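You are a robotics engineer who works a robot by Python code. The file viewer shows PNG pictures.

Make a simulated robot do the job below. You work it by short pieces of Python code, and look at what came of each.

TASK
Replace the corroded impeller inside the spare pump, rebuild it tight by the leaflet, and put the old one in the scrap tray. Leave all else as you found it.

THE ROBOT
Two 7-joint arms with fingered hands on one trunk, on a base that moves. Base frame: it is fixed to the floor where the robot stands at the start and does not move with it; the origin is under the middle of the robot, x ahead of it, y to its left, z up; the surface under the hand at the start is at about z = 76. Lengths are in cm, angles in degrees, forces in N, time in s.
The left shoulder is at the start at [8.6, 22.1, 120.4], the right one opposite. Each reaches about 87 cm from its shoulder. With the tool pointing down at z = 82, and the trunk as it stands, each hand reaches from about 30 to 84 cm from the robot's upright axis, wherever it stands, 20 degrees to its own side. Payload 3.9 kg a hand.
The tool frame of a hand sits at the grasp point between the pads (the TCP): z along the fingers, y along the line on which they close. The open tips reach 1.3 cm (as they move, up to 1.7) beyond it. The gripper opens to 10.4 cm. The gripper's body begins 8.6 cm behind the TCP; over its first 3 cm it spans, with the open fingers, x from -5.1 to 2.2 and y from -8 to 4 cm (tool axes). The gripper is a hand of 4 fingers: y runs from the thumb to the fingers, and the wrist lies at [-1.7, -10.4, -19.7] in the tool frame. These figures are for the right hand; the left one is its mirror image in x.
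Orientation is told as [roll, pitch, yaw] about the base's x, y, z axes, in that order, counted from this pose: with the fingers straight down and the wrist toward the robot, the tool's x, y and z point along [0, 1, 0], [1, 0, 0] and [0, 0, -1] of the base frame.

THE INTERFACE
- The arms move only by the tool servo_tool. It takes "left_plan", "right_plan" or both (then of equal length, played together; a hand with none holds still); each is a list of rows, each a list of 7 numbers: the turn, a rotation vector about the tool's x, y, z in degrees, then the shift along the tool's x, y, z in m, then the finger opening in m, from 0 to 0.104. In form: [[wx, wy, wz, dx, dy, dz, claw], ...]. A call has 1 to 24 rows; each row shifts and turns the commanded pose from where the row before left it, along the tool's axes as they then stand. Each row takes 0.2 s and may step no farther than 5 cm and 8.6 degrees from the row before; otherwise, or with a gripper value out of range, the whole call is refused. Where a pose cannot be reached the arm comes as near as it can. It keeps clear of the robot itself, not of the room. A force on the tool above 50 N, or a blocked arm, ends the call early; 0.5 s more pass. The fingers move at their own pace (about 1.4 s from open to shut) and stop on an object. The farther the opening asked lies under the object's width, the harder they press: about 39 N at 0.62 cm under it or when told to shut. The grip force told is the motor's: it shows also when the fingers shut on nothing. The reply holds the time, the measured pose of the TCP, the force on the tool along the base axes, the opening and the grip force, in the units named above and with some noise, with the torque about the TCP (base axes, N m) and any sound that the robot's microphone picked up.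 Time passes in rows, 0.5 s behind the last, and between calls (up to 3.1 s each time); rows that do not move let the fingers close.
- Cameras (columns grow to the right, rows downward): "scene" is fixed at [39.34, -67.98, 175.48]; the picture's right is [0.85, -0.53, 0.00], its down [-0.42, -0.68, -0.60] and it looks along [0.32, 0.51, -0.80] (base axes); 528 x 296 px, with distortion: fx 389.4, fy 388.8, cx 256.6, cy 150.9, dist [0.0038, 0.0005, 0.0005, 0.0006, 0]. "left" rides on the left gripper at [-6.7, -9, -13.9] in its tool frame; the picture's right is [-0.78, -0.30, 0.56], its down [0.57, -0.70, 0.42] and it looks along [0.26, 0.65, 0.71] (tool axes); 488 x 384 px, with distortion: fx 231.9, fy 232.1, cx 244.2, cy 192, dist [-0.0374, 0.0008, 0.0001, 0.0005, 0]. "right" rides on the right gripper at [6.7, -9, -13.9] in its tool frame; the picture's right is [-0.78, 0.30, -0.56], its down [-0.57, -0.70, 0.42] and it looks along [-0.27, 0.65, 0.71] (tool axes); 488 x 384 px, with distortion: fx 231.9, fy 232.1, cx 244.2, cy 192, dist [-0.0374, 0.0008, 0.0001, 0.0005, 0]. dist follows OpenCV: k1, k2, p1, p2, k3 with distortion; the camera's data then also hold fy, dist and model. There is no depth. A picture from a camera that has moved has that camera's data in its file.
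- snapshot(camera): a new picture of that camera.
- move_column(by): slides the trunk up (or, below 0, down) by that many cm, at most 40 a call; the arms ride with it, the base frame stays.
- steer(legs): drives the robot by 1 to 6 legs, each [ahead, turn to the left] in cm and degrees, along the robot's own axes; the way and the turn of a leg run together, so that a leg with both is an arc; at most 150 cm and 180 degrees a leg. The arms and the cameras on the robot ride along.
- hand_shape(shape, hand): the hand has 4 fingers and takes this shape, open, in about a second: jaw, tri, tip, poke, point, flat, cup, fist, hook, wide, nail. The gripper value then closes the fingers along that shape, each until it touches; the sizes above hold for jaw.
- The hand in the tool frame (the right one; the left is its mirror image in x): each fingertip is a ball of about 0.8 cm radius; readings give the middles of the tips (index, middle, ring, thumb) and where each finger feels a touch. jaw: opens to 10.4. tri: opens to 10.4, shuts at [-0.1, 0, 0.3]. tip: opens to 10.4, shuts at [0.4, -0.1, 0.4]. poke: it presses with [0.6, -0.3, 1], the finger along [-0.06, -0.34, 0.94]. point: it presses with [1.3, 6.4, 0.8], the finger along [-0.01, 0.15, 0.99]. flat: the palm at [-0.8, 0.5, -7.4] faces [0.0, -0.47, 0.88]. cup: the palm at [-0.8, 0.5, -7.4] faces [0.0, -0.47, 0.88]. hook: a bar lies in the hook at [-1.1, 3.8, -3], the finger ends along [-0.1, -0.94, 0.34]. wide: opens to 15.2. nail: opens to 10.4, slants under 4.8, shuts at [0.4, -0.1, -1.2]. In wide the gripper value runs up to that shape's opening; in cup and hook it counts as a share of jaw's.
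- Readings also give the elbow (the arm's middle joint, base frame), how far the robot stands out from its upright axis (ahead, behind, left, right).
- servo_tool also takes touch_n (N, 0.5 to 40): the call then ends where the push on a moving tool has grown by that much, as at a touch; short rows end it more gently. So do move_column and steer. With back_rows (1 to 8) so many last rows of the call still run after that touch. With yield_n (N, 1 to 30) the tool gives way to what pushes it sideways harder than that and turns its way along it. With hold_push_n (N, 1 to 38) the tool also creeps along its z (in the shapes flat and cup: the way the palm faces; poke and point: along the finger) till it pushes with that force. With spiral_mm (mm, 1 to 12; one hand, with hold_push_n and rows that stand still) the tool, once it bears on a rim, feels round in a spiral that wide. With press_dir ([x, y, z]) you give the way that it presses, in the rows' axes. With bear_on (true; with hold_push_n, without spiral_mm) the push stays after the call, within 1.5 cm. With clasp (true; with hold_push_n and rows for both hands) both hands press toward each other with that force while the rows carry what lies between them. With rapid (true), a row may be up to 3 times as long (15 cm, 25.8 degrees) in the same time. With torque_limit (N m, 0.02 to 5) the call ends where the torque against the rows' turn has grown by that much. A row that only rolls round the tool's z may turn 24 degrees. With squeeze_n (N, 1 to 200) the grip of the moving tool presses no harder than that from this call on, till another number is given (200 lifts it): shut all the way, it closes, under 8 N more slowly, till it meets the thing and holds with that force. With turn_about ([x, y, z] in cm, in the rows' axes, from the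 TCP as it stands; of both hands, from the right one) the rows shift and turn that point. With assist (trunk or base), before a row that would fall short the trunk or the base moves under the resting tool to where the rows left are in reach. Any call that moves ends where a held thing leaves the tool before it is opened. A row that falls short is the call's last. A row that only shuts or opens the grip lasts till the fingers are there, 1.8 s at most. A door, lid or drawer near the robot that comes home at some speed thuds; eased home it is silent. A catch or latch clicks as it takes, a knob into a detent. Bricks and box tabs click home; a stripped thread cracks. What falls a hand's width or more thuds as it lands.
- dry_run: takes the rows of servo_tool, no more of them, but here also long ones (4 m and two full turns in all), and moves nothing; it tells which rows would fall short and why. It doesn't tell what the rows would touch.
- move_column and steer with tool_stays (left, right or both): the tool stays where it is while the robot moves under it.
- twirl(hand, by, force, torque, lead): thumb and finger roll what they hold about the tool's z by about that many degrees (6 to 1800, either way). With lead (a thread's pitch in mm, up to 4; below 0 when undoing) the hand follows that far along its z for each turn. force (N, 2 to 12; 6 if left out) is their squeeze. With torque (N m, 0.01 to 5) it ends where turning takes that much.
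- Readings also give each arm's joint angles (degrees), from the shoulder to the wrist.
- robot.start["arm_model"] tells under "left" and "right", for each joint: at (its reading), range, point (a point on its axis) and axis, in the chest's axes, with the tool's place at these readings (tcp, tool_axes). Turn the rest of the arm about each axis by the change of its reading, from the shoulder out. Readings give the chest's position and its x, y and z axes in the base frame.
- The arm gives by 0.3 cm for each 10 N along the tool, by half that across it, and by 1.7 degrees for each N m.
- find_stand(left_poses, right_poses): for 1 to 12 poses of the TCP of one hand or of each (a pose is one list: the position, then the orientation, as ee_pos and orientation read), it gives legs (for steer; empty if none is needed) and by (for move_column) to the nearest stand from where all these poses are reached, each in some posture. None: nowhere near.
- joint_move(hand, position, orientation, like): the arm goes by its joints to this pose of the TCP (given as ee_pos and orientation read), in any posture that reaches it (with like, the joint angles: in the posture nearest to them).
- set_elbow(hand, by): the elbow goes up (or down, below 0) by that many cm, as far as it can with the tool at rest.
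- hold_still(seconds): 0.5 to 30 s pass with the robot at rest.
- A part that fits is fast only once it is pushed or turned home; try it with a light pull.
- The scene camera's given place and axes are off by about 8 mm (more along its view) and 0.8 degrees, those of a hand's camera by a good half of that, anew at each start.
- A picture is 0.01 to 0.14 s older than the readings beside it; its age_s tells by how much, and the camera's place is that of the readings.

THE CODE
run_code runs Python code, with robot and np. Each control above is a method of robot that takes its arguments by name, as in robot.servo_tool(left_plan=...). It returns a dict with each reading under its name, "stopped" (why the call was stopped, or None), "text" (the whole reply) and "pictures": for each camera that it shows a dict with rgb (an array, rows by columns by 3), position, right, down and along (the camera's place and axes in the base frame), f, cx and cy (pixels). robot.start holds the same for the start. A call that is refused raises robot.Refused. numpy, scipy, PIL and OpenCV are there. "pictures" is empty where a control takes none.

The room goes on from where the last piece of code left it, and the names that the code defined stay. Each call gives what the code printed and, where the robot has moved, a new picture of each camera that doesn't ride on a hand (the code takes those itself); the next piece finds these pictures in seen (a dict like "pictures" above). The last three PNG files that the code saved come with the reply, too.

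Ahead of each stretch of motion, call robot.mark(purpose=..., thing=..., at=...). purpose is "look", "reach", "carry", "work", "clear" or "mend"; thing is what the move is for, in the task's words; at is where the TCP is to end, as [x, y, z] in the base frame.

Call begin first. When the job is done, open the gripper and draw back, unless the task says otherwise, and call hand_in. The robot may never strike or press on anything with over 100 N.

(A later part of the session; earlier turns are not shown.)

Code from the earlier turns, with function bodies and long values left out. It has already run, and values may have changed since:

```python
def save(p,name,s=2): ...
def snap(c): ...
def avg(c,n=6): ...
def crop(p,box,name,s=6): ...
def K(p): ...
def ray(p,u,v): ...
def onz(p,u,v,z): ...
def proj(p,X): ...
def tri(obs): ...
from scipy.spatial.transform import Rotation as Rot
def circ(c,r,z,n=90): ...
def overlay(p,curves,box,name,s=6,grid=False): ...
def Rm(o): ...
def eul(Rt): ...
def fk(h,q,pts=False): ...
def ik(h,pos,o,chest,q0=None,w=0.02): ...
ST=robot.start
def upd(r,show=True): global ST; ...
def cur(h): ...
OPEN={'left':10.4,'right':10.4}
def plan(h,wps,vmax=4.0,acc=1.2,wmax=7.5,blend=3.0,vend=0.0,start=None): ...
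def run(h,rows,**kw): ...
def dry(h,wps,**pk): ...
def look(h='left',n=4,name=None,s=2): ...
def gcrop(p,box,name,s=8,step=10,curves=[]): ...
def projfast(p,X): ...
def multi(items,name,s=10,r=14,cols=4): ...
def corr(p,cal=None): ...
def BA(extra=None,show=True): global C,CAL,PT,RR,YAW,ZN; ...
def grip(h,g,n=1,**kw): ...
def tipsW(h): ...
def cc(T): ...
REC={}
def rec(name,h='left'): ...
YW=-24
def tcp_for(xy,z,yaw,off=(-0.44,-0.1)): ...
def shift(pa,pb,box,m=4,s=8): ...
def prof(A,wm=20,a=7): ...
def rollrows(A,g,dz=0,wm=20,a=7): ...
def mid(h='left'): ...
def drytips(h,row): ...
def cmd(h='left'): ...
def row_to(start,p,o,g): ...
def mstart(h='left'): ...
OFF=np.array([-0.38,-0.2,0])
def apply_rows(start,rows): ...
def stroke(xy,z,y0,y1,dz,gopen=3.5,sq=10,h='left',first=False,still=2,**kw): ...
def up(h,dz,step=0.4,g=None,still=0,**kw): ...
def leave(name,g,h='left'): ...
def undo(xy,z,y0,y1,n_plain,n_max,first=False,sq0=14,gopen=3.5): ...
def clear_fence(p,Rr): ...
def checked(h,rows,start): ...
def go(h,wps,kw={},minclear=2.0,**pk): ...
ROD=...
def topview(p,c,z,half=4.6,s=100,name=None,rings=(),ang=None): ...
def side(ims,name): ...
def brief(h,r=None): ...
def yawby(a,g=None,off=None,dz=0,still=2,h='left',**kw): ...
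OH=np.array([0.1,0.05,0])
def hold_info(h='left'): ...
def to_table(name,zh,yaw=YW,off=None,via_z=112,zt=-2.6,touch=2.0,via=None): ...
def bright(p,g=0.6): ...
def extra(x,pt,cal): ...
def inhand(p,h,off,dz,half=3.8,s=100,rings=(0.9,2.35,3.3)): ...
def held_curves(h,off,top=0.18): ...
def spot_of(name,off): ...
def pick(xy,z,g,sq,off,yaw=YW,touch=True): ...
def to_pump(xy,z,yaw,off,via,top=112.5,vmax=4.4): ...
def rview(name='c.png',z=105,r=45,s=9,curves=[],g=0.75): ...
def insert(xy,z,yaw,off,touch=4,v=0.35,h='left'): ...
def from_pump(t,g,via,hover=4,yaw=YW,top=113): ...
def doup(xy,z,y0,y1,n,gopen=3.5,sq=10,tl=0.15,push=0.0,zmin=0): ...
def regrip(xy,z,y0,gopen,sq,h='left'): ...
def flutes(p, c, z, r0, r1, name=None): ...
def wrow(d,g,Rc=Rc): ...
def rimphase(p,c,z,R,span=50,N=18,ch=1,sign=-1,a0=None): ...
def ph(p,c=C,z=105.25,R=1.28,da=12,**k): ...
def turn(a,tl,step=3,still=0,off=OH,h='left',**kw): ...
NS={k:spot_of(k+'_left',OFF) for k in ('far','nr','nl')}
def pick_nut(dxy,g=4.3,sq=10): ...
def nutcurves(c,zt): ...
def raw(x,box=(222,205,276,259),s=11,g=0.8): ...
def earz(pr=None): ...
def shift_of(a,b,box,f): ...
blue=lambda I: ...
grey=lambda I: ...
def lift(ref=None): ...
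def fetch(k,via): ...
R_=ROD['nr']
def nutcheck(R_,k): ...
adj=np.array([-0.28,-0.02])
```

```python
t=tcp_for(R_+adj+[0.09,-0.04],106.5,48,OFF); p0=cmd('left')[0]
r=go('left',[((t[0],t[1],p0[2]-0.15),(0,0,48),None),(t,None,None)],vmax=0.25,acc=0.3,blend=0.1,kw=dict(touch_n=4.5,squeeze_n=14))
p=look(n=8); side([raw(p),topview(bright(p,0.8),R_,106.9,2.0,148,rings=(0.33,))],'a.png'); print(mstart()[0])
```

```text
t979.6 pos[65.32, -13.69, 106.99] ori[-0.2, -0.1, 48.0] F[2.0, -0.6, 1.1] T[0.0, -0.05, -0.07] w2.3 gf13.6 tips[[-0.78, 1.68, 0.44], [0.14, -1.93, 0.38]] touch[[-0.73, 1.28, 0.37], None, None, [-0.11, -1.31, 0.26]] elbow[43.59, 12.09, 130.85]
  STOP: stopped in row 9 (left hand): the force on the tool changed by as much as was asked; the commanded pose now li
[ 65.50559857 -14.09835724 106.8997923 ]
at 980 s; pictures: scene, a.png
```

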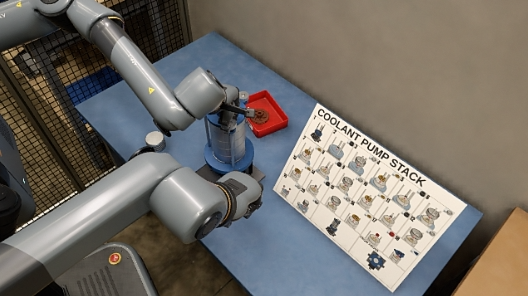

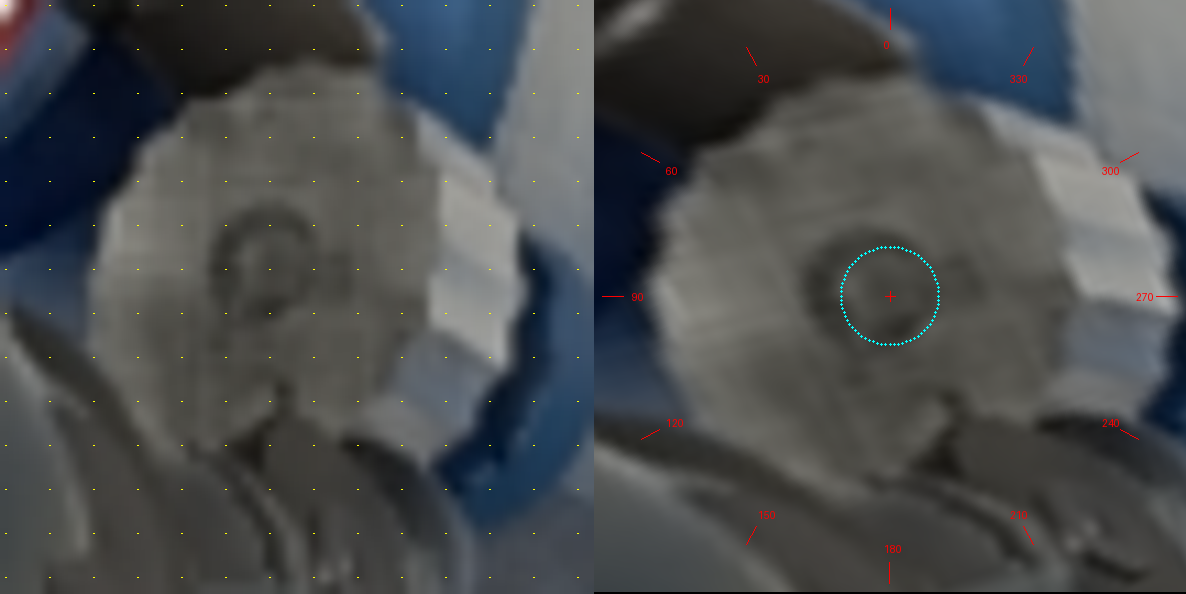

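```python
d=robot.dry_run(left_plan=[[0,0,148/20,0,0,0,0]]*20)['text']; print(d[:150]); assert d.startswith('every')
robot.mark(purpose='work',thing='thumb nut',at=list(tcp_for(R_,106.75,-100,OFF)))
r,F=stroke(R_+[-0.08,-0.03],106.82,48,-100,-0.06,gopen=0,sq=11,first=True,still=0,torque_limit=0.15); p0_=look()
z,ps,st_=doup(R_,106.92,48,-100,2,gopen=3.5,push=0.04,sq=11,tl=0.13)
side([topview(bright(p,0.8),R_,106.9,1.8,120,rings=(0.33,1.4)) for p in [p0_]+ps],'a.png'); print(z,cur('left')[0],lift()); pr=rview('c.png',z=105,r=50,s=8)
```

```text
every row is in reach
left fingertips at the last pose, as now bent (base frame): [[64.2, -15.2, 106.5], [66.5, -13.6, 112.6], [68.4, -13.7, 113.3], [
t982.4 z106.82 mid[ 65.67 -14.01 106.38] ori[0.0, -0.1, -100.2] F[1.7, 3.6, 3.7] T[0.03, 0.05, 0.0] w2.43  
t990.3 z106.92 mid[ 65.55 -13.99 106.61] ori[0.3, -0.4, -100.0] F[-2.7, -2.6, 0.0] T[-0.01, -0.01, 0.04] w2.35  
t996.8 z106.88 mid[ 65.67 -14.08 106.37] ori[0.0, 0.0, -100.2] F[-1.5, 0.1, 0.7] T[-0.03, 0.04, 0.04] w2.18  
106.83777777777779 [ 66.03 -14.25 106.79] (array([-0.08, -0.22]), array([ 0.54, -0.12]))
at 997 s; pictures: scene, a.png, c.png
```

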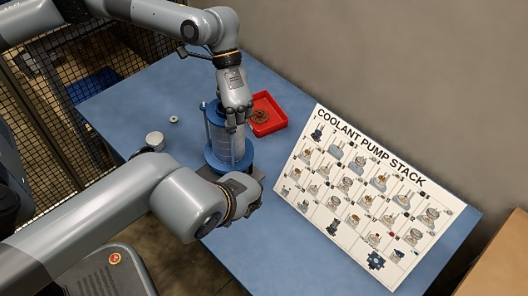

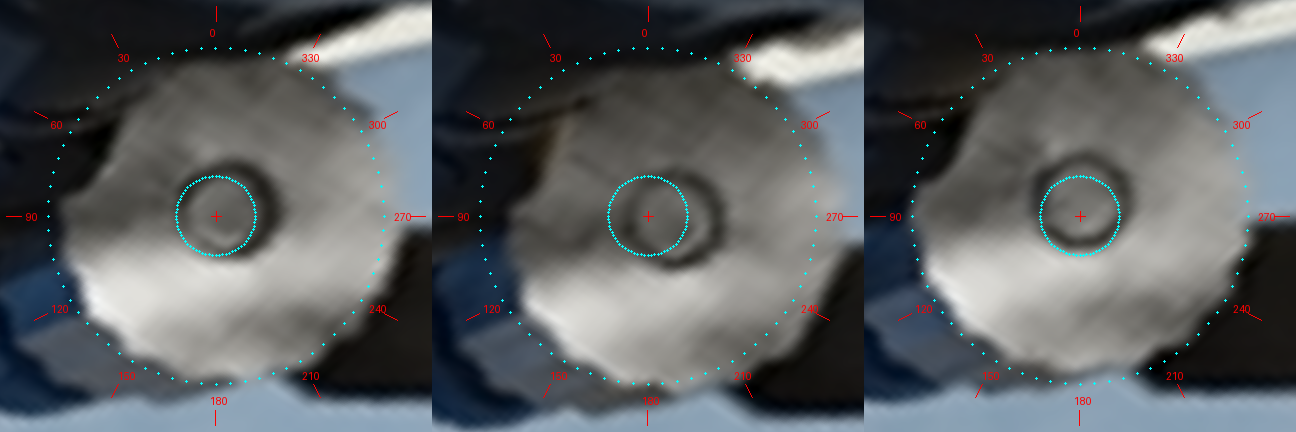

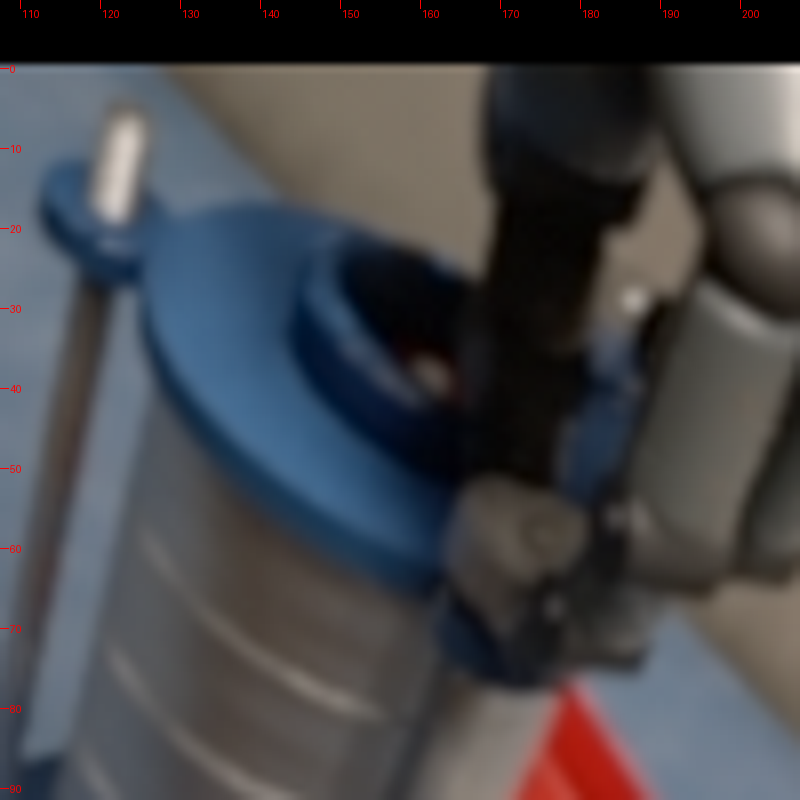

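```python
z,ps,st_=doup(R_,z,48,-100,6,gopen=3.5,sq=11,tl=0.12,zmin=106.75)
side([topview(bright(p,0.8),R_,106.9,1.8,120,rings=(0.33,1.4)) for p in ps[-4:]],'a.png'); print(z,cur('left')[0],lift()); pr=rview('c.png',z=105,r=50,s=8); save(ps[-1],'b.png',2)
```

```text
t1003.4 z106.84 mid[ 65.62 -13.95 106.43] ori[0.2, 0.3, -99.9] F[-2.0, 0.1, 0.2] T[0.0, 0.01, 0.02] w2.2  
t1009.9 z106.80 mid[ 65.65 -13.92 106.56] ori[0.6, -0.1, -100.2] F[-3.0, -0.9, 0.0] T[-0.03, 0.01, 0.07] w2.22  
t1016.7 z106.76 mid[ 65.56 -13.83 106.55] ori[-0.1, -0.2, -99.9] F[0.3, -0.4, 0.0] T[-0.04, -0.01, 0.01] w2.09  
t1023.3 z106.75 mid[ 65.67 -14.03 106.41] ori[0.1, -0.4, -99.9] F[1.8, -1.2, 1.0] T[-0.02, -0.05, 0.01] w2.32  
t1030.2 z106.75 mid[ 65.63 -13.95 106.33] ori[0.0, -0.1, -99.7] F[-1.0, 0.9, 0.0] T[-0.01, -0.02, 0.0] w2.32  
t1037.0 z106.75 mid[ 65.73 -13.88 106.49] ori[0.2, -0.1, -99.8] F[-0.6, 3.6, 1.4] T[0.05, -0.01, 0.03] w2.35  
106.59111111111115 [ 66.1  -14.18 106.84] (array([0.  , 0.03]), array([ 0.48, -0.22]))
at 1037 s; pictures: scene, a.png, c.png, b.png
```

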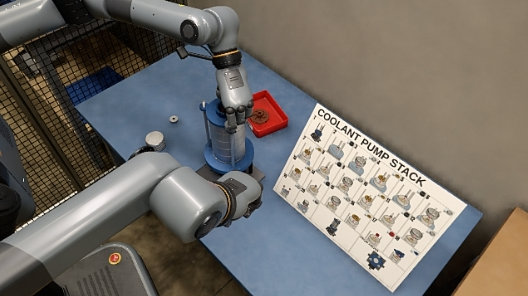

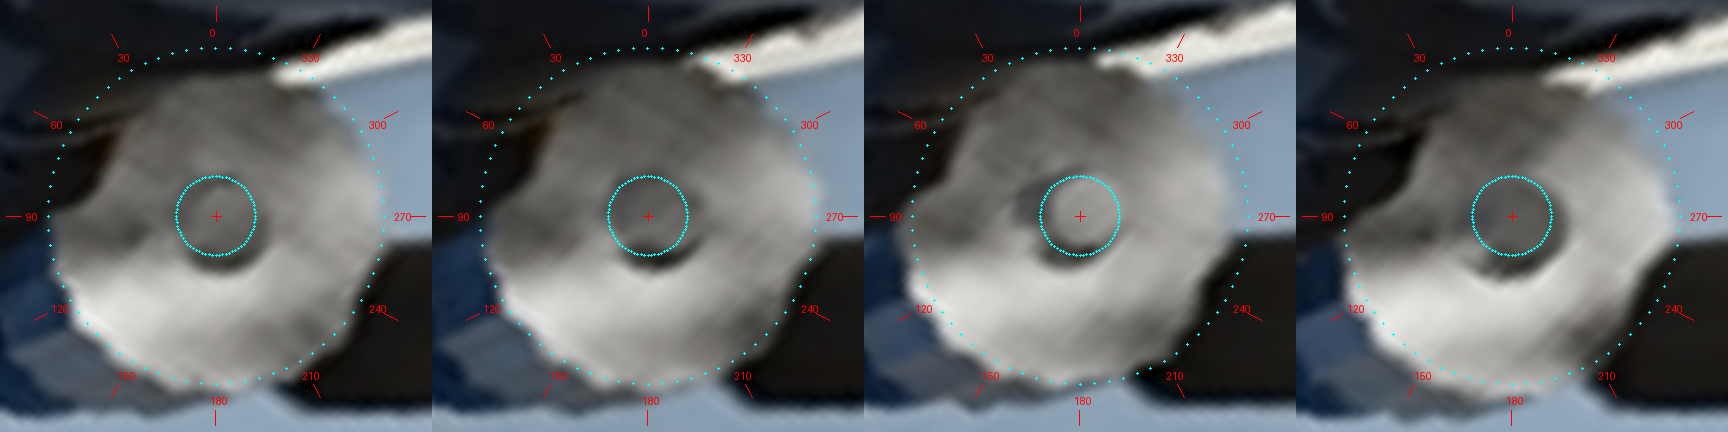

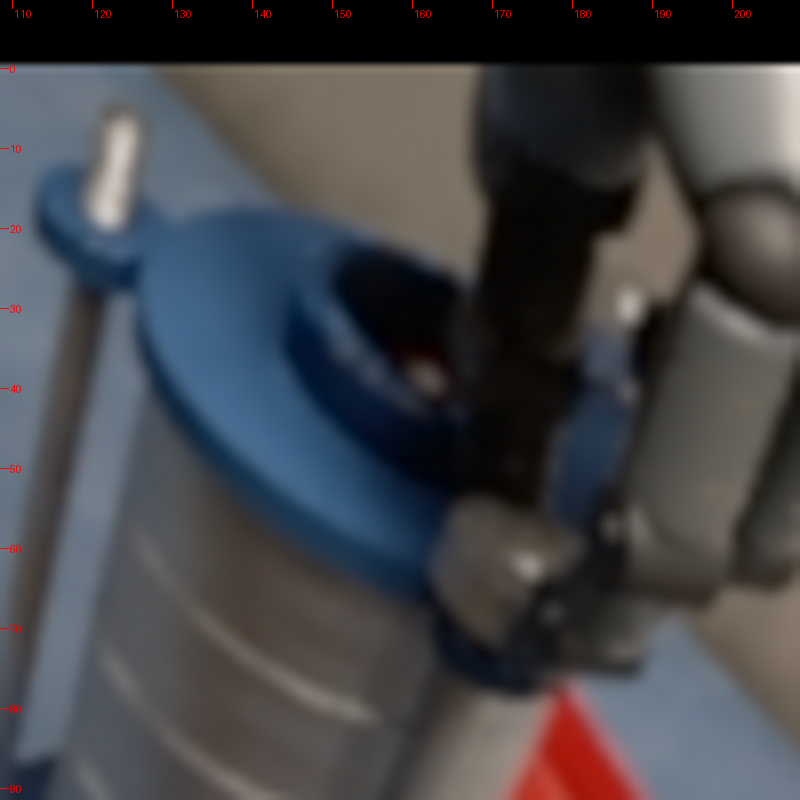

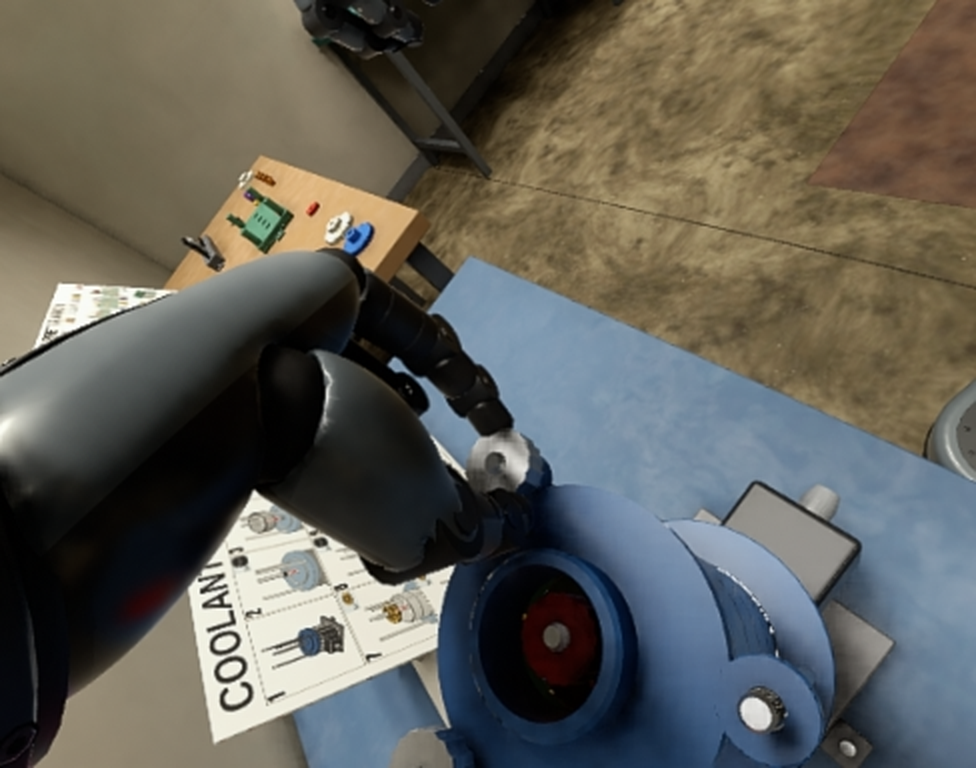

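```python
prN=avg('right',16)
for i in range(2):
    z,ps,st_=doup(R_,z,48,-100,1,gopen=3.5,sq=15,tl=0.10,zmin=106.72)
    l=lift(prN); print(l)
    if st_ or l[1][1]<-0.7: break
pr=rview('c.png',z=105,r=50,s=8); save(ps[-1],'b.png',2)
```

```text
t1043.5 z106.72 mid[ 65.56 -13.98 106.49] ori[0.4, 0.1, -100.1] F[-2.2, 2.7, -0.4] T[0.0, 0.02, 0.04] w1.99  
(array([0.02, 0.15]), array([-0.09,  0.1 ]))
t1051.1 z106.72 mid[ 65.24 -13.96 106.52] ori[-0.1, -0.9, -94.9] F[-6.1, 3.2, -0.1] T[0.0, -0.01, 0.2] w1.96  stopped in row 21 (left hand): the torque grew by the amount asked; the commanded pose is now the measured one
(array([0., 0.]), array([-0.65,  0.22]))
at 1051 s; pictures: scene, c.png, b.png
```

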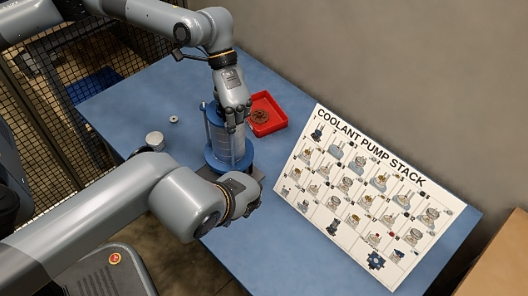

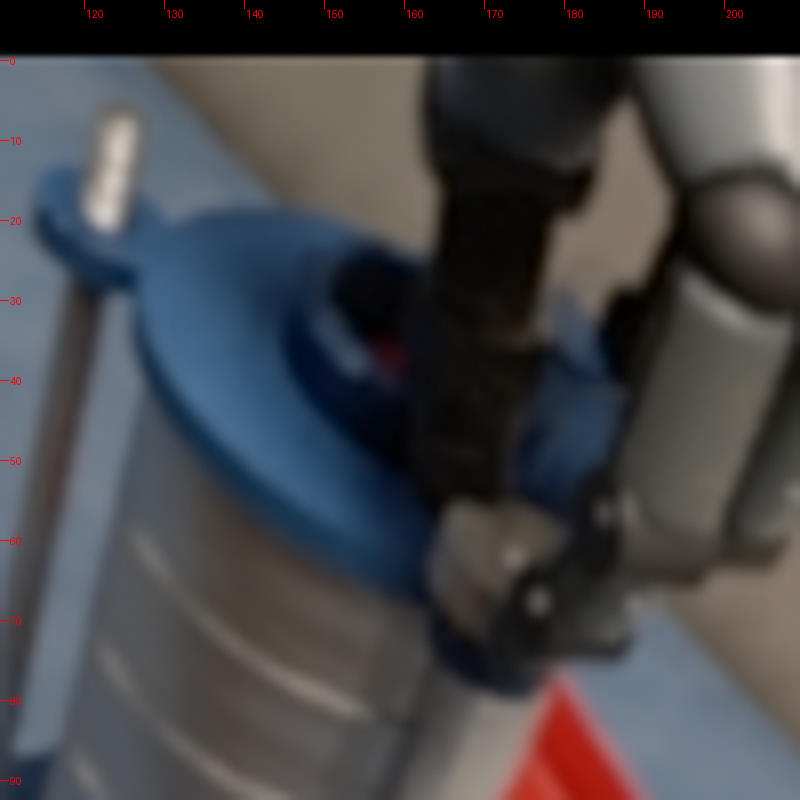

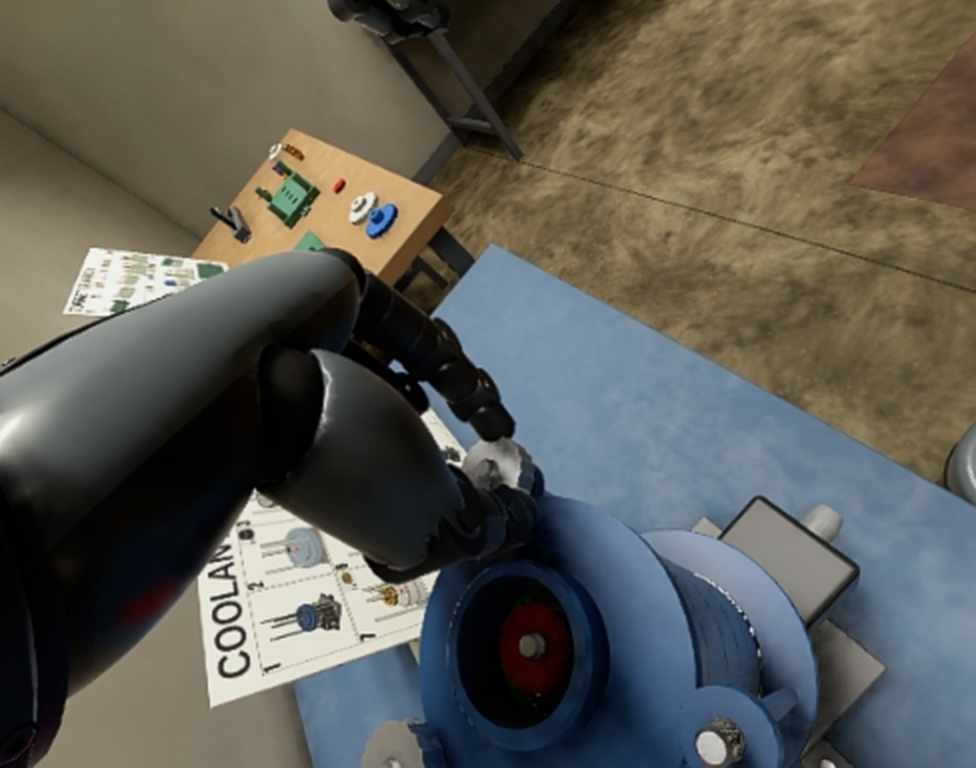

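```python
leave('thumb nut',3.5); print(lift(prN))
fetch('nl',(66,9,111))
```

```text
t1053.8 pos[65.76, -14.21, 106.8] ori[0.2, -0.5, -95.5] F[-1.16, 0.71, 0.16] T[-0.02, -0.01, 0.01] w3.62 gf0.0 tips[[-0.94, 2.42, 0.41], [-0.04, -2.63, 0.12]] touchNone elbow[46.63, 23.67, 125.79]
(array([-0. , -0.2]), array([-0.67,  0.25]))
 t1058.2 pos[62.42, 21.19, 78.33] ori[-0.2, 0.2, -24.3] F[0.2, 0.5, 0.3] T[-0.01, -0.01, -0.02] w4.26 gf0.0 tips[[-0.88, 2.88, 0.41], [0.05, -3.06, 0.23]] touchNone elbow[32.17, 47.01, 117.35]
[62.08135017 20.92596933 78.33202457]
at 1058 s; pictures: scene, b.png, a.png
```

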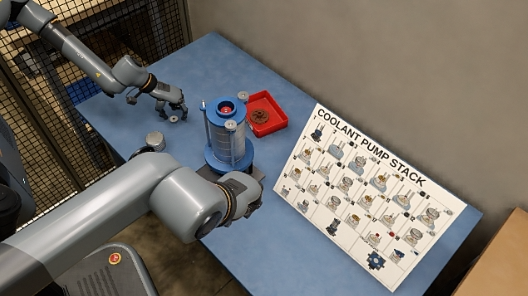

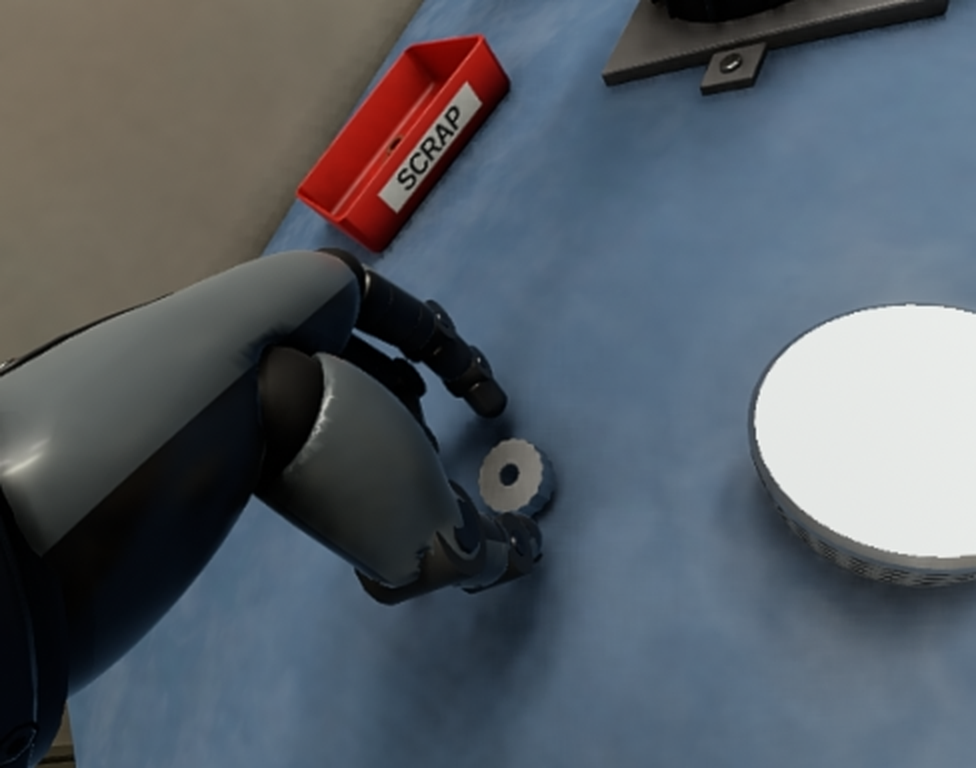

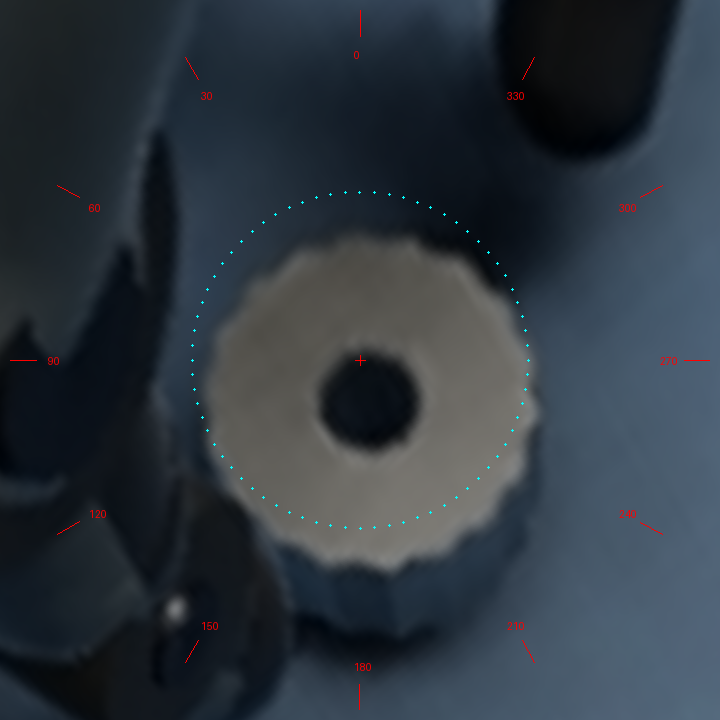

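```python
p=pick_nut((0.0,0.11)); rec('nl_pick'); assert ST['left_grip_width']>1.9
R_=ROD['nl']
robot.mark(purpose='carry',thing='thumb nut',at=list(tcp_for(R_,106.9,42,OFF)))
r=to_pump(R_+[-0.15,-0.03],108.7,42,OFF,(63,12,110),top=112)
nutcheck(R_,'nl')
```

```text
t1060.0 pos[62.37, 21.27, 77.28] ori[-0.2, 0.1, -24.3] F[0.2, -0.1, 0.6] T[-0.01, -0.02, 0.03] w4.36 gf0.0 tips[[-0.88, 2.88, 0.41], [0.05, -3.06, 0.23]] touch[[-1.36, 3.0, 1.28], None, None, None] elbow[32.06, 46.56, 116.53]
  STOP: stopped in row 6 (left hand): the force on the tool changed by as much as was asked; the commanded pose now li
 t1062.1 pos[62.37, 21.29, 77.28] ori[-0.2, 0.1, -24.3] F[-0.15, -0.23, 0.7] T[-0.02, 0.02, -0.02] w2.19 gf9.6 tips[[-0.8, 1.57, 0.36], [0.2, -2.09, 0.32]] touch[[-0.72, 0.98, 0.37], None, None, [0.01, -1.49, 0.27]] elbow[32.06, 46.56, 116.53]
 t1066.8 pos[63.33, -3.89, 108.78] ori[-0.1, -0.2, 41.9] F[0.3, -0.1, -0.8] T[0.0, 0.01, -0.02] w2.17 gf10.4 tips[[-0.8, 1.57, 0.36], [0.03, -2.15, 0.33]] touch[[-0.77, 1.09, 0.35], None, None, [-0.08, -1.52, 0.25]] elbow[44.02, 23.75, 133.36]
[ 63.43491286  -4.3064052  108.77996509] [63.53792801 -4.2179803 ]
at 1067 s; pictures: scene, a.png, c.png
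```

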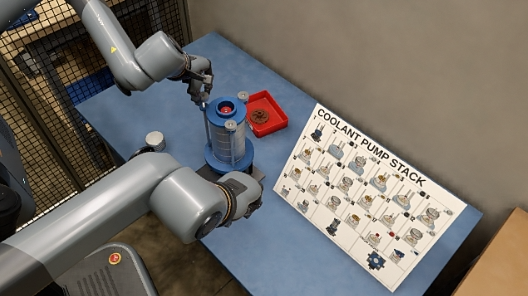

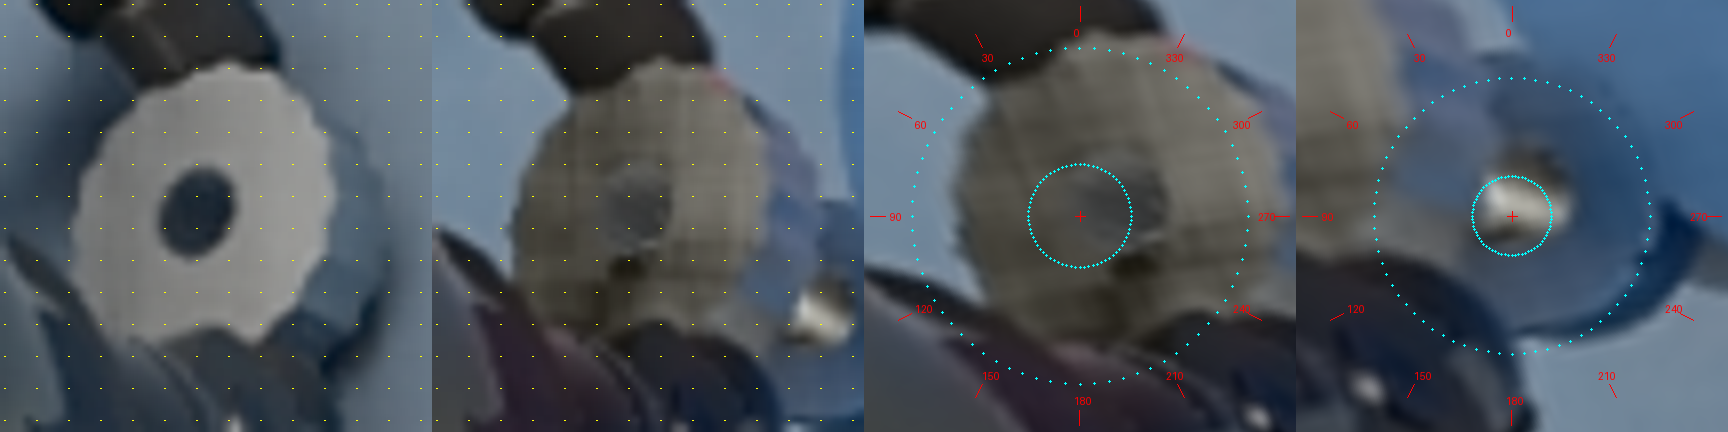

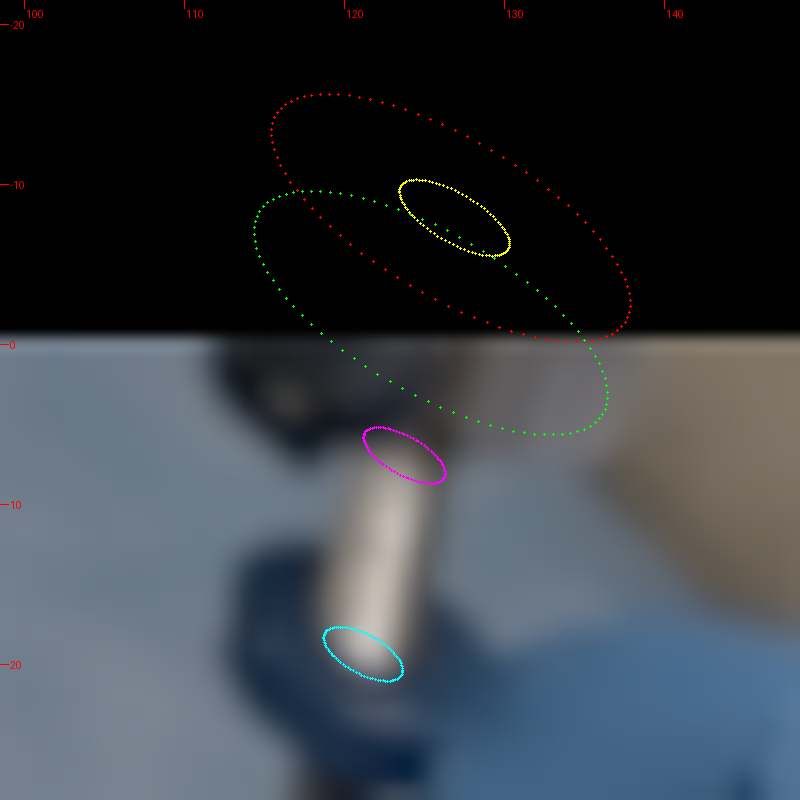

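```python
t=tcp_for(R_+[-0.15,-0.03]+[-0.02,0.13],106.5,42,OFF); p0=cmd('left')[0]
r=go('left',[((t[0],t[1],p0[2]-0.3),(0,0,42),None),(t,None,None)],vmax=0.25,acc=0.3,blend=0.1,kw=dict(touch_n=4.5,squeeze_n=14))
p=look(n=8); side([raw(p),topview(bright(p,0.8),R_,106.9,2.0,148,rings=(0.33,))],'a.png'); print(mstart()[0])
```

```text
t1069.3 pos[63.33, -3.78, 106.95] ori[-0.5, -0.3, 41.7] F[2.4, -1.2, 1.3] T[0.0, -0.04, 0.01] w1.99 gf14.0 tips[[-0.8, 1.57, 0.36], [0.06, -1.99, 0.22]] touch[[-0.73, 1.25, 0.43], None, None, [-0.11, -1.38, 0.18]] elbow[44.82, 23.87, 132.6]
  STOP: stopped in row 10 (left hand): the force on the tool changed by as much as was asked; the commanded pose now l
[ 63.37063491  -4.11249025 106.94894982]
at 1069 s; pictures: scene, a.png
```

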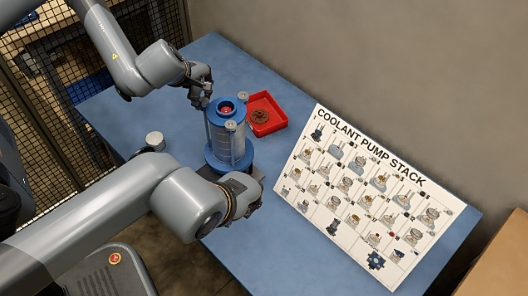

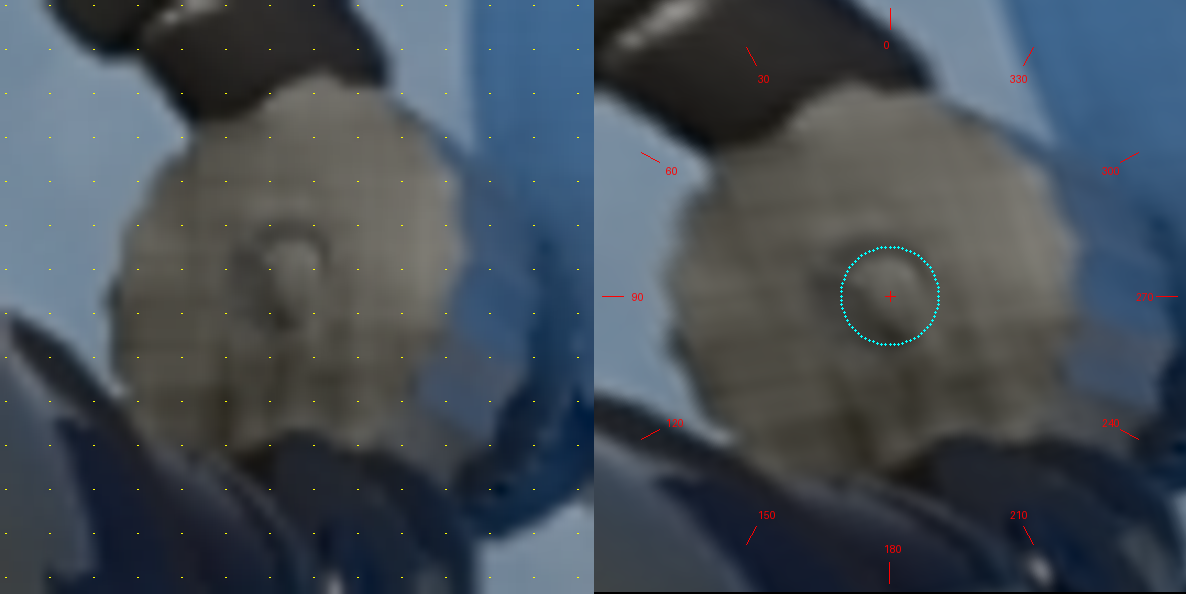

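```python
d=robot.dry_run(left_plan=[[0,0,157/20,0,0,0,0]]*20)['text']; assert d.startswith('every'),d
robot.mark(purpose='work',thing='thumb nut',at=list(tcp_for(R_,106.75,-115,OFF)))
r,F=stroke(R_+[-0.06,0.03],106.84,42,-115,-0.06,gopen=0,sq=11,first=True,still=0,torque_limit=0.15); p0_=look()
z,ps,st_=doup(R_,106.92,42,-115,2,gopen=3.5,push=0.04,sq=11,tl=0.13)
side([topview(bright(p,0.8),R_,106.9,1.8,120,rings=(0.33,1.4)) for p in [p0_]+ps],'a.png'); print(z,cur('left')[0]); pr=rview('c.png',z=105,r=50,s=8)
```

```text
t1072.2 z106.84 mid[ 63.5   -4.11 106.55] ori[0.3, -0.2, -114.6] F[2.5, -0.4, 3.1] T[0.0, 0.01, 0.01] w1.97  
t1079.9 z106.92 mid[ 63.58  -4.06 106.5 ] ori[0.2, -0.1, -115.3] F[-0.2, -1.2, 0.7] T[-0.06, 0.03, 0.01] w2.34  
t1087.0 z106.88 mid[ 63.51  -4.1  106.45] ori[0.1, -0.1, -114.8] F[-1.9, -0.7, 2.1] T[0.01, 0.02, 0.03] w2.02  
106.83277777777779 [ 63.75  -4.52 106.81]
at 1087 s; pictures: scene, a.png, c.png
```

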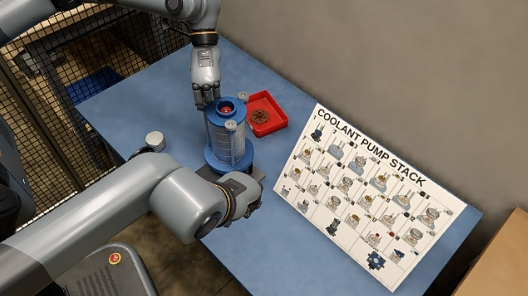

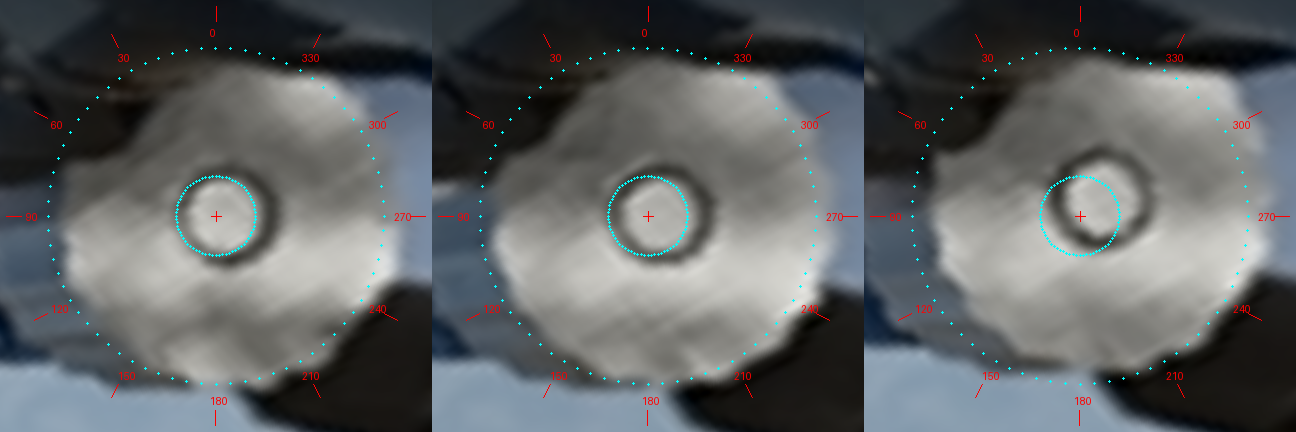

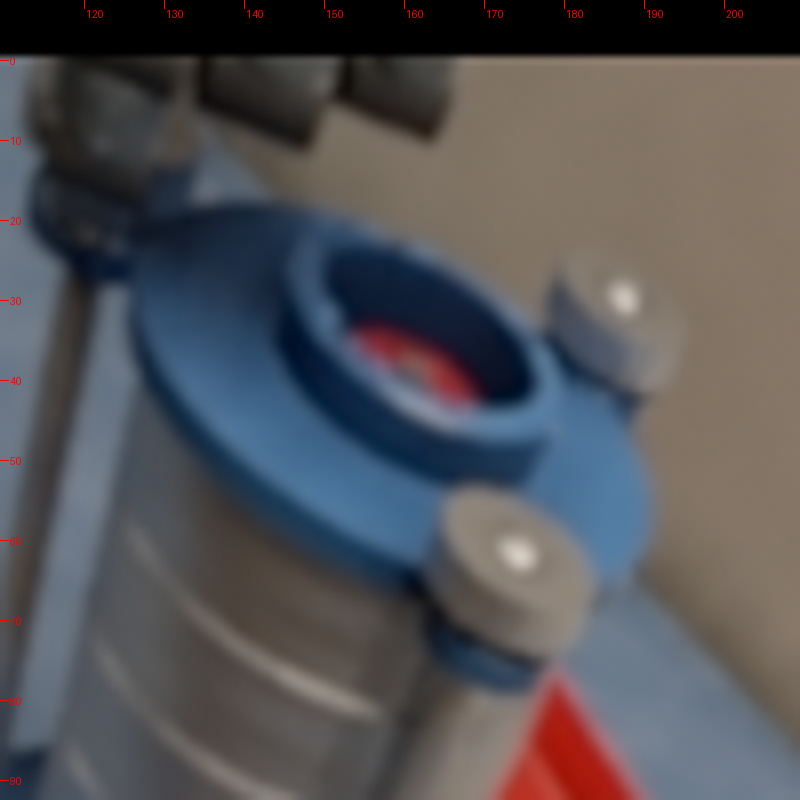

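```python
z,ps,st_=doup(R_,z,42,-115,6,gopen=3.5,zmin=106.75,sq=11,tl=0.12)
if not st_: z,ps2,st_=doup(R_,z,42,-115,2,gopen=3.5,zmin=106.72,sq=15,tl=0.10); ps+=ps2
side([topview(bright(p,0.8),R_,106.9,1.8,120,rings=(0.33,1.4)) for p in ps[-4:]],'a.png'); print(z,cur('left')[0]); pr=rview('c.png',z=105,r=50,s=8)
```

```text
t1094.0 z106.83 mid[ 63.5   -4.22 106.41] ori[0.6, 0.0, -115.1] F[-2.0, -0.5, -1.0] T[-0.03, 0.01, 0.05] w1.88  
t1101.3 z106.79 mid[ 63.52  -4.23 106.38] ori[-0.1, -0.1, -114.8] F[-1.8, -0.5, 0.0] T[-0.01, 0.0, 0.02] w1.89  
t1108.3 z106.75 mid[ 63.45  -4.27 106.32] ori[0.4, 0.0, -115.1] F[-1.6, 0.7, 0.8] T[-0.01, 0.02, 0.04] w2.09  
t1116.0 z106.75 mid[ 63.37  -4.27 106.34] ori[0.0, 0.0, -114.9] F[-0.9, 2.1, 1.1] T[0.05, -0.01, -0.01] w2.08  
t1123.0 z106.75 mid[ 63.48  -4.19 106.33] ori[-0.1, -0.1, -115.0] F[-4.4, 3.5, -0.1] T[-0.01, 0.01, 0.02] w1.91  
t1130.7 z106.75 mid[ 63.44  -4.17 106.31] ori[0.1, 0.0, -115.0] F[-3.6, 3.2, 0.6] T[-0.06, 0.02, 0.01] w2.12  
t1138.2 z106.72 mid[ 63.54  -4.1  106.49] ori[0.3, 0.0, -110.6] F[-0.9, -0.1, 0.4] T[0.0, 0.03, 0.15] w2.14  stopped in row 23 (left hand): the torque grew by the amount asked; the commanded pose is now the measured one
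106.52750000000006 [ 63.75  -4.57 106.78]
at 1138 s; pictures: scene, a.png, c.png
```

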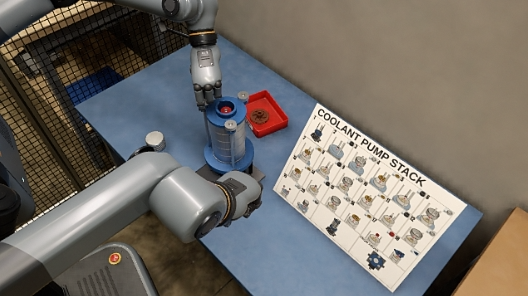

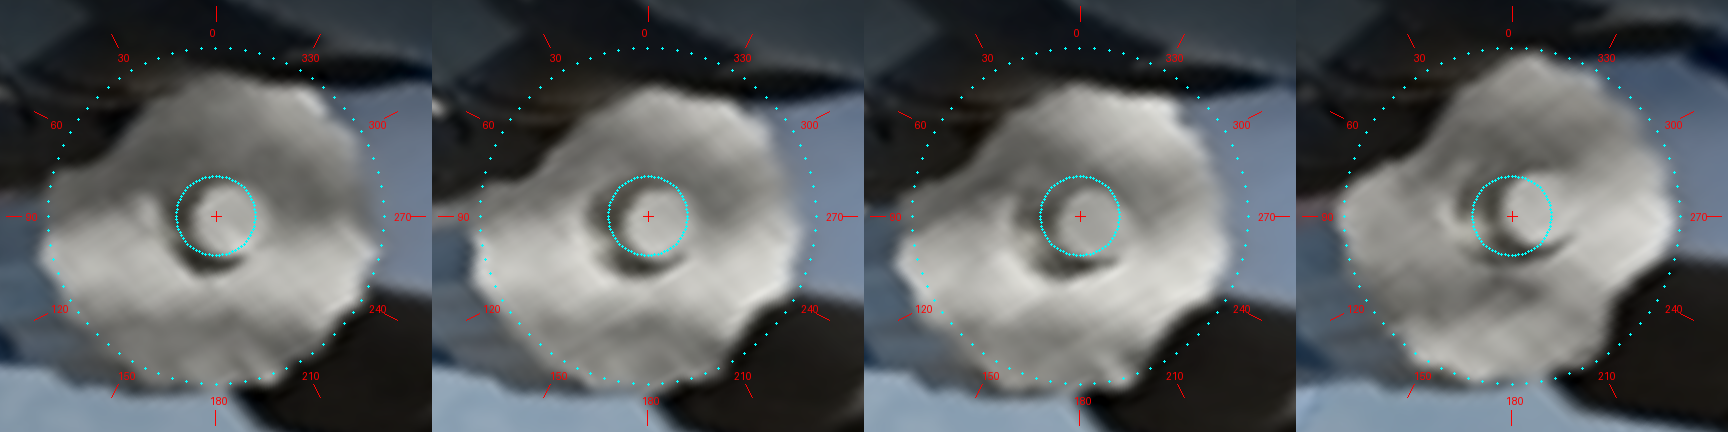

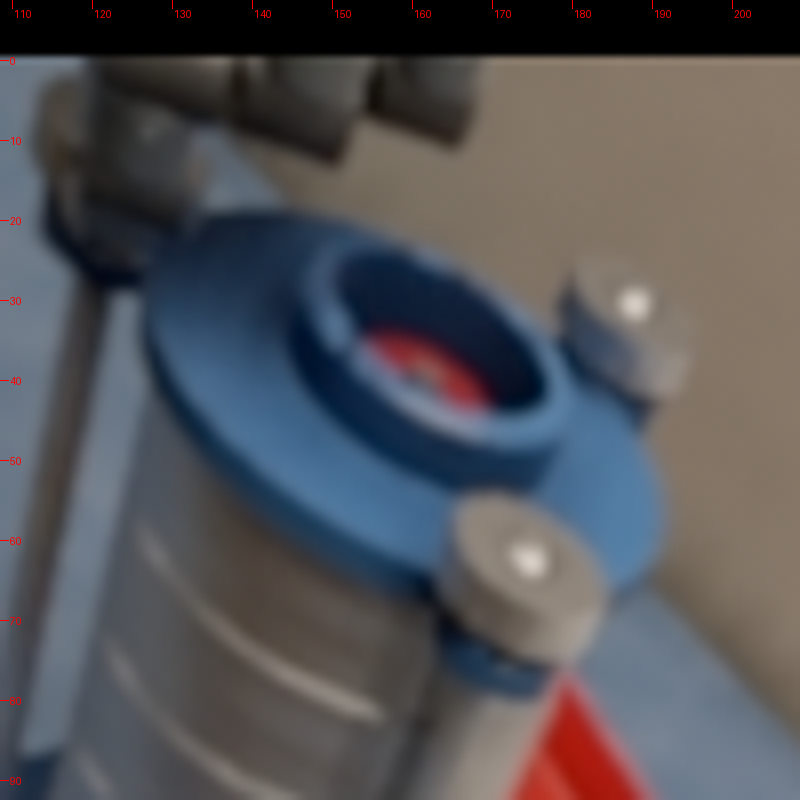

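```python
def transit(xy,yaw,g,z=110.0,off=OH,zend=None):
    p0,Rc=cmd('left'); y0=eul(Rc)[2]
    def ro(f): return eul(Rc@Rot.from_euler('z',-(yaw-y0)*f,degrees=True).as_matrix())
    t=tcp_for(xy,z,yaw,off)
    wps=[((p0[0],p0[1],108.6),None,None),((p0[0],p0[1],z),ro(0.05),None),(t,ro(1),g)]
    if zend: wps.append(((t[0],t[1],zend),None,g))
    rows=plan('left',wps,start=(p0,Rc),vmax=2.5,acc=0.8,wmax=16,blend=1.2)
    for r_ in rows:
        if abs(r_[0])+abs(r_[1])<1e-3: r_[0]=r_[1]=0.0
    d=robot.dry_run(left_plan=rows)['text']; assert d.startswith('every'),d
    return run('left',rows)
def down_on(xy,yaw,g=3.3,z=106.75):
    t=tcp_for(xy,z,yaw,OH); z0=cmd('left')[0][2]
    wps=[((t[0],t[1],108.5),(0,0,yaw),g),(t,None,g)] if z0>108.9 else [(t,(0,0,yaw),g)]
    return go('left',wps,vmax=0.6,acc=0.4,blend=0.3,kw=dict(touch_n=4))
leave('thumb nut',3.5)
R_=ROD['far']; robot.mark(purpose='reach',thing='thumb nut',at=list(tcp_for(R_,106.75,45,OH)))
transit(R_,45,6.0,z=110.5)
upd(robot.hand_shape(shape='tri',hand='left')); OPEN['left']=10.4
t=tcp_for(R_,106.75,45,OH)
go('left',[((t[0],t[1],109.3),(0,0,45),3.5),((t[0],t[1],108.3),None,3.4),(t,None,3.4)],vmax=0.45,acc=0.4,blend=0.3,kw=dict(touch_n=4))
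p=look(n=8); side([topview(bright(p,0.75),R_,106.6,3.2,110,rings=(1.4,))],'a.png'); hold_info(); pr=rview('c.png',z=105,r=50,s=8)
```

```text
t1140.4 pos[63.91, -4.53, 106.63] ori[0.3, 0.0, -111.2] F[-0.23, 0.32, 0.05] T[0.01, 0.01, 0.01] w3.55 gf0.1 tips[[-0.87, 2.45, 0.36], [-0.02, -2.68, 0.19]] touchNone elbow[45.2, 30.29, 125.68]
Traceback (most recent call last):
  File "code144", line 18, in <module>
    transit(R_,45,6.0,z=110.5)
    ~~~~~~~^^^^^^^^^^^^^^^^^^^
  File "code144", line 11, in transit
    return run('left',rows)
  File "code7", line 50, in run
    r=upd(robot.servo_tool(**{h+'_plan':rows},**kw)); OPEN[h]=rows[-1][6]*100; brief(h); return r
          ~~~~~~~~~~~~~~~~^^^^^^^^^^^^^^^^^^^^^^^^^
Refused: row 4 steps farther than a row can; nothing moved
at 1140 s; pictures: scene
```

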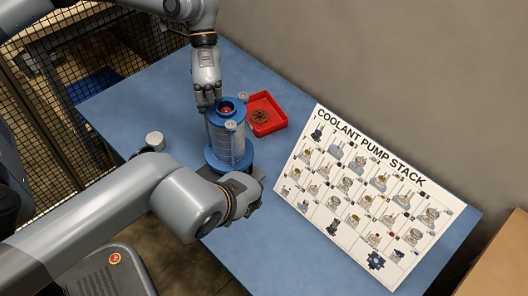

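```python
t=tcp_for(R_,106.75,45,OH); p0=cmd('left')[0]
go('left',[((p0[0],p0[1],108.4),None,3.5),((p0[0],p0[1],110.3),(0,0,-104),4),((t[0],t[1],110.5),(0,0,10),7)],vmax=2.0,acc=0.9,wmax=8.2,blend=1.0)
upd(robot.hand_shape(shape='tri',hand='left')); OPEN['left']=10.4
go('left',[((t[0],t[1],109.2),(0,0,45),3.5),((t[0],t[1],108.3),None,3.4),(t,None,3.4)],vmax=0.6,acc=0.4,wmax=6,blend=0.3,kw=dict(touch_n=4))
p=look(n=8); side([topview(bright(p,0.75),R_,106.6,3.2,110,rings=(1.4,))],'a.png'); hold_info(); pr=rview('c.png',z=105,r=50,s=8)
```

```text
t1144.3 pos[73.17, -7.48, 110.49] ori[-0.3, 0.1, 10.1] F[0.2, -1.4, -0.4] T[0.01, 0.0, -0.01] w7.03 gf0.1 tips[[-1.08, 4.1, 0.46], [0.01, -4.31, 0.33]] touchNone elbow[43.07, 21.13, 136.4]
 t1148.2 pos[73.17, -7.35, 106.73] ori[-0.3, 0.1, 45.0] F[-0.4, -0.1, -0.8] T[0.02, -0.02, 0.03] w3.49 gf0.1 tips[[-0.86, 2.5, 0.38], [1.04, 2.52, 0.42], [0.0, -2.62, 0.31]] touchNone elbow[43.1, 13.96, 133.44]
   centre [73.11 -7.25] 2.65
at 1148 s; pictures: scene, a.png, c.png
```

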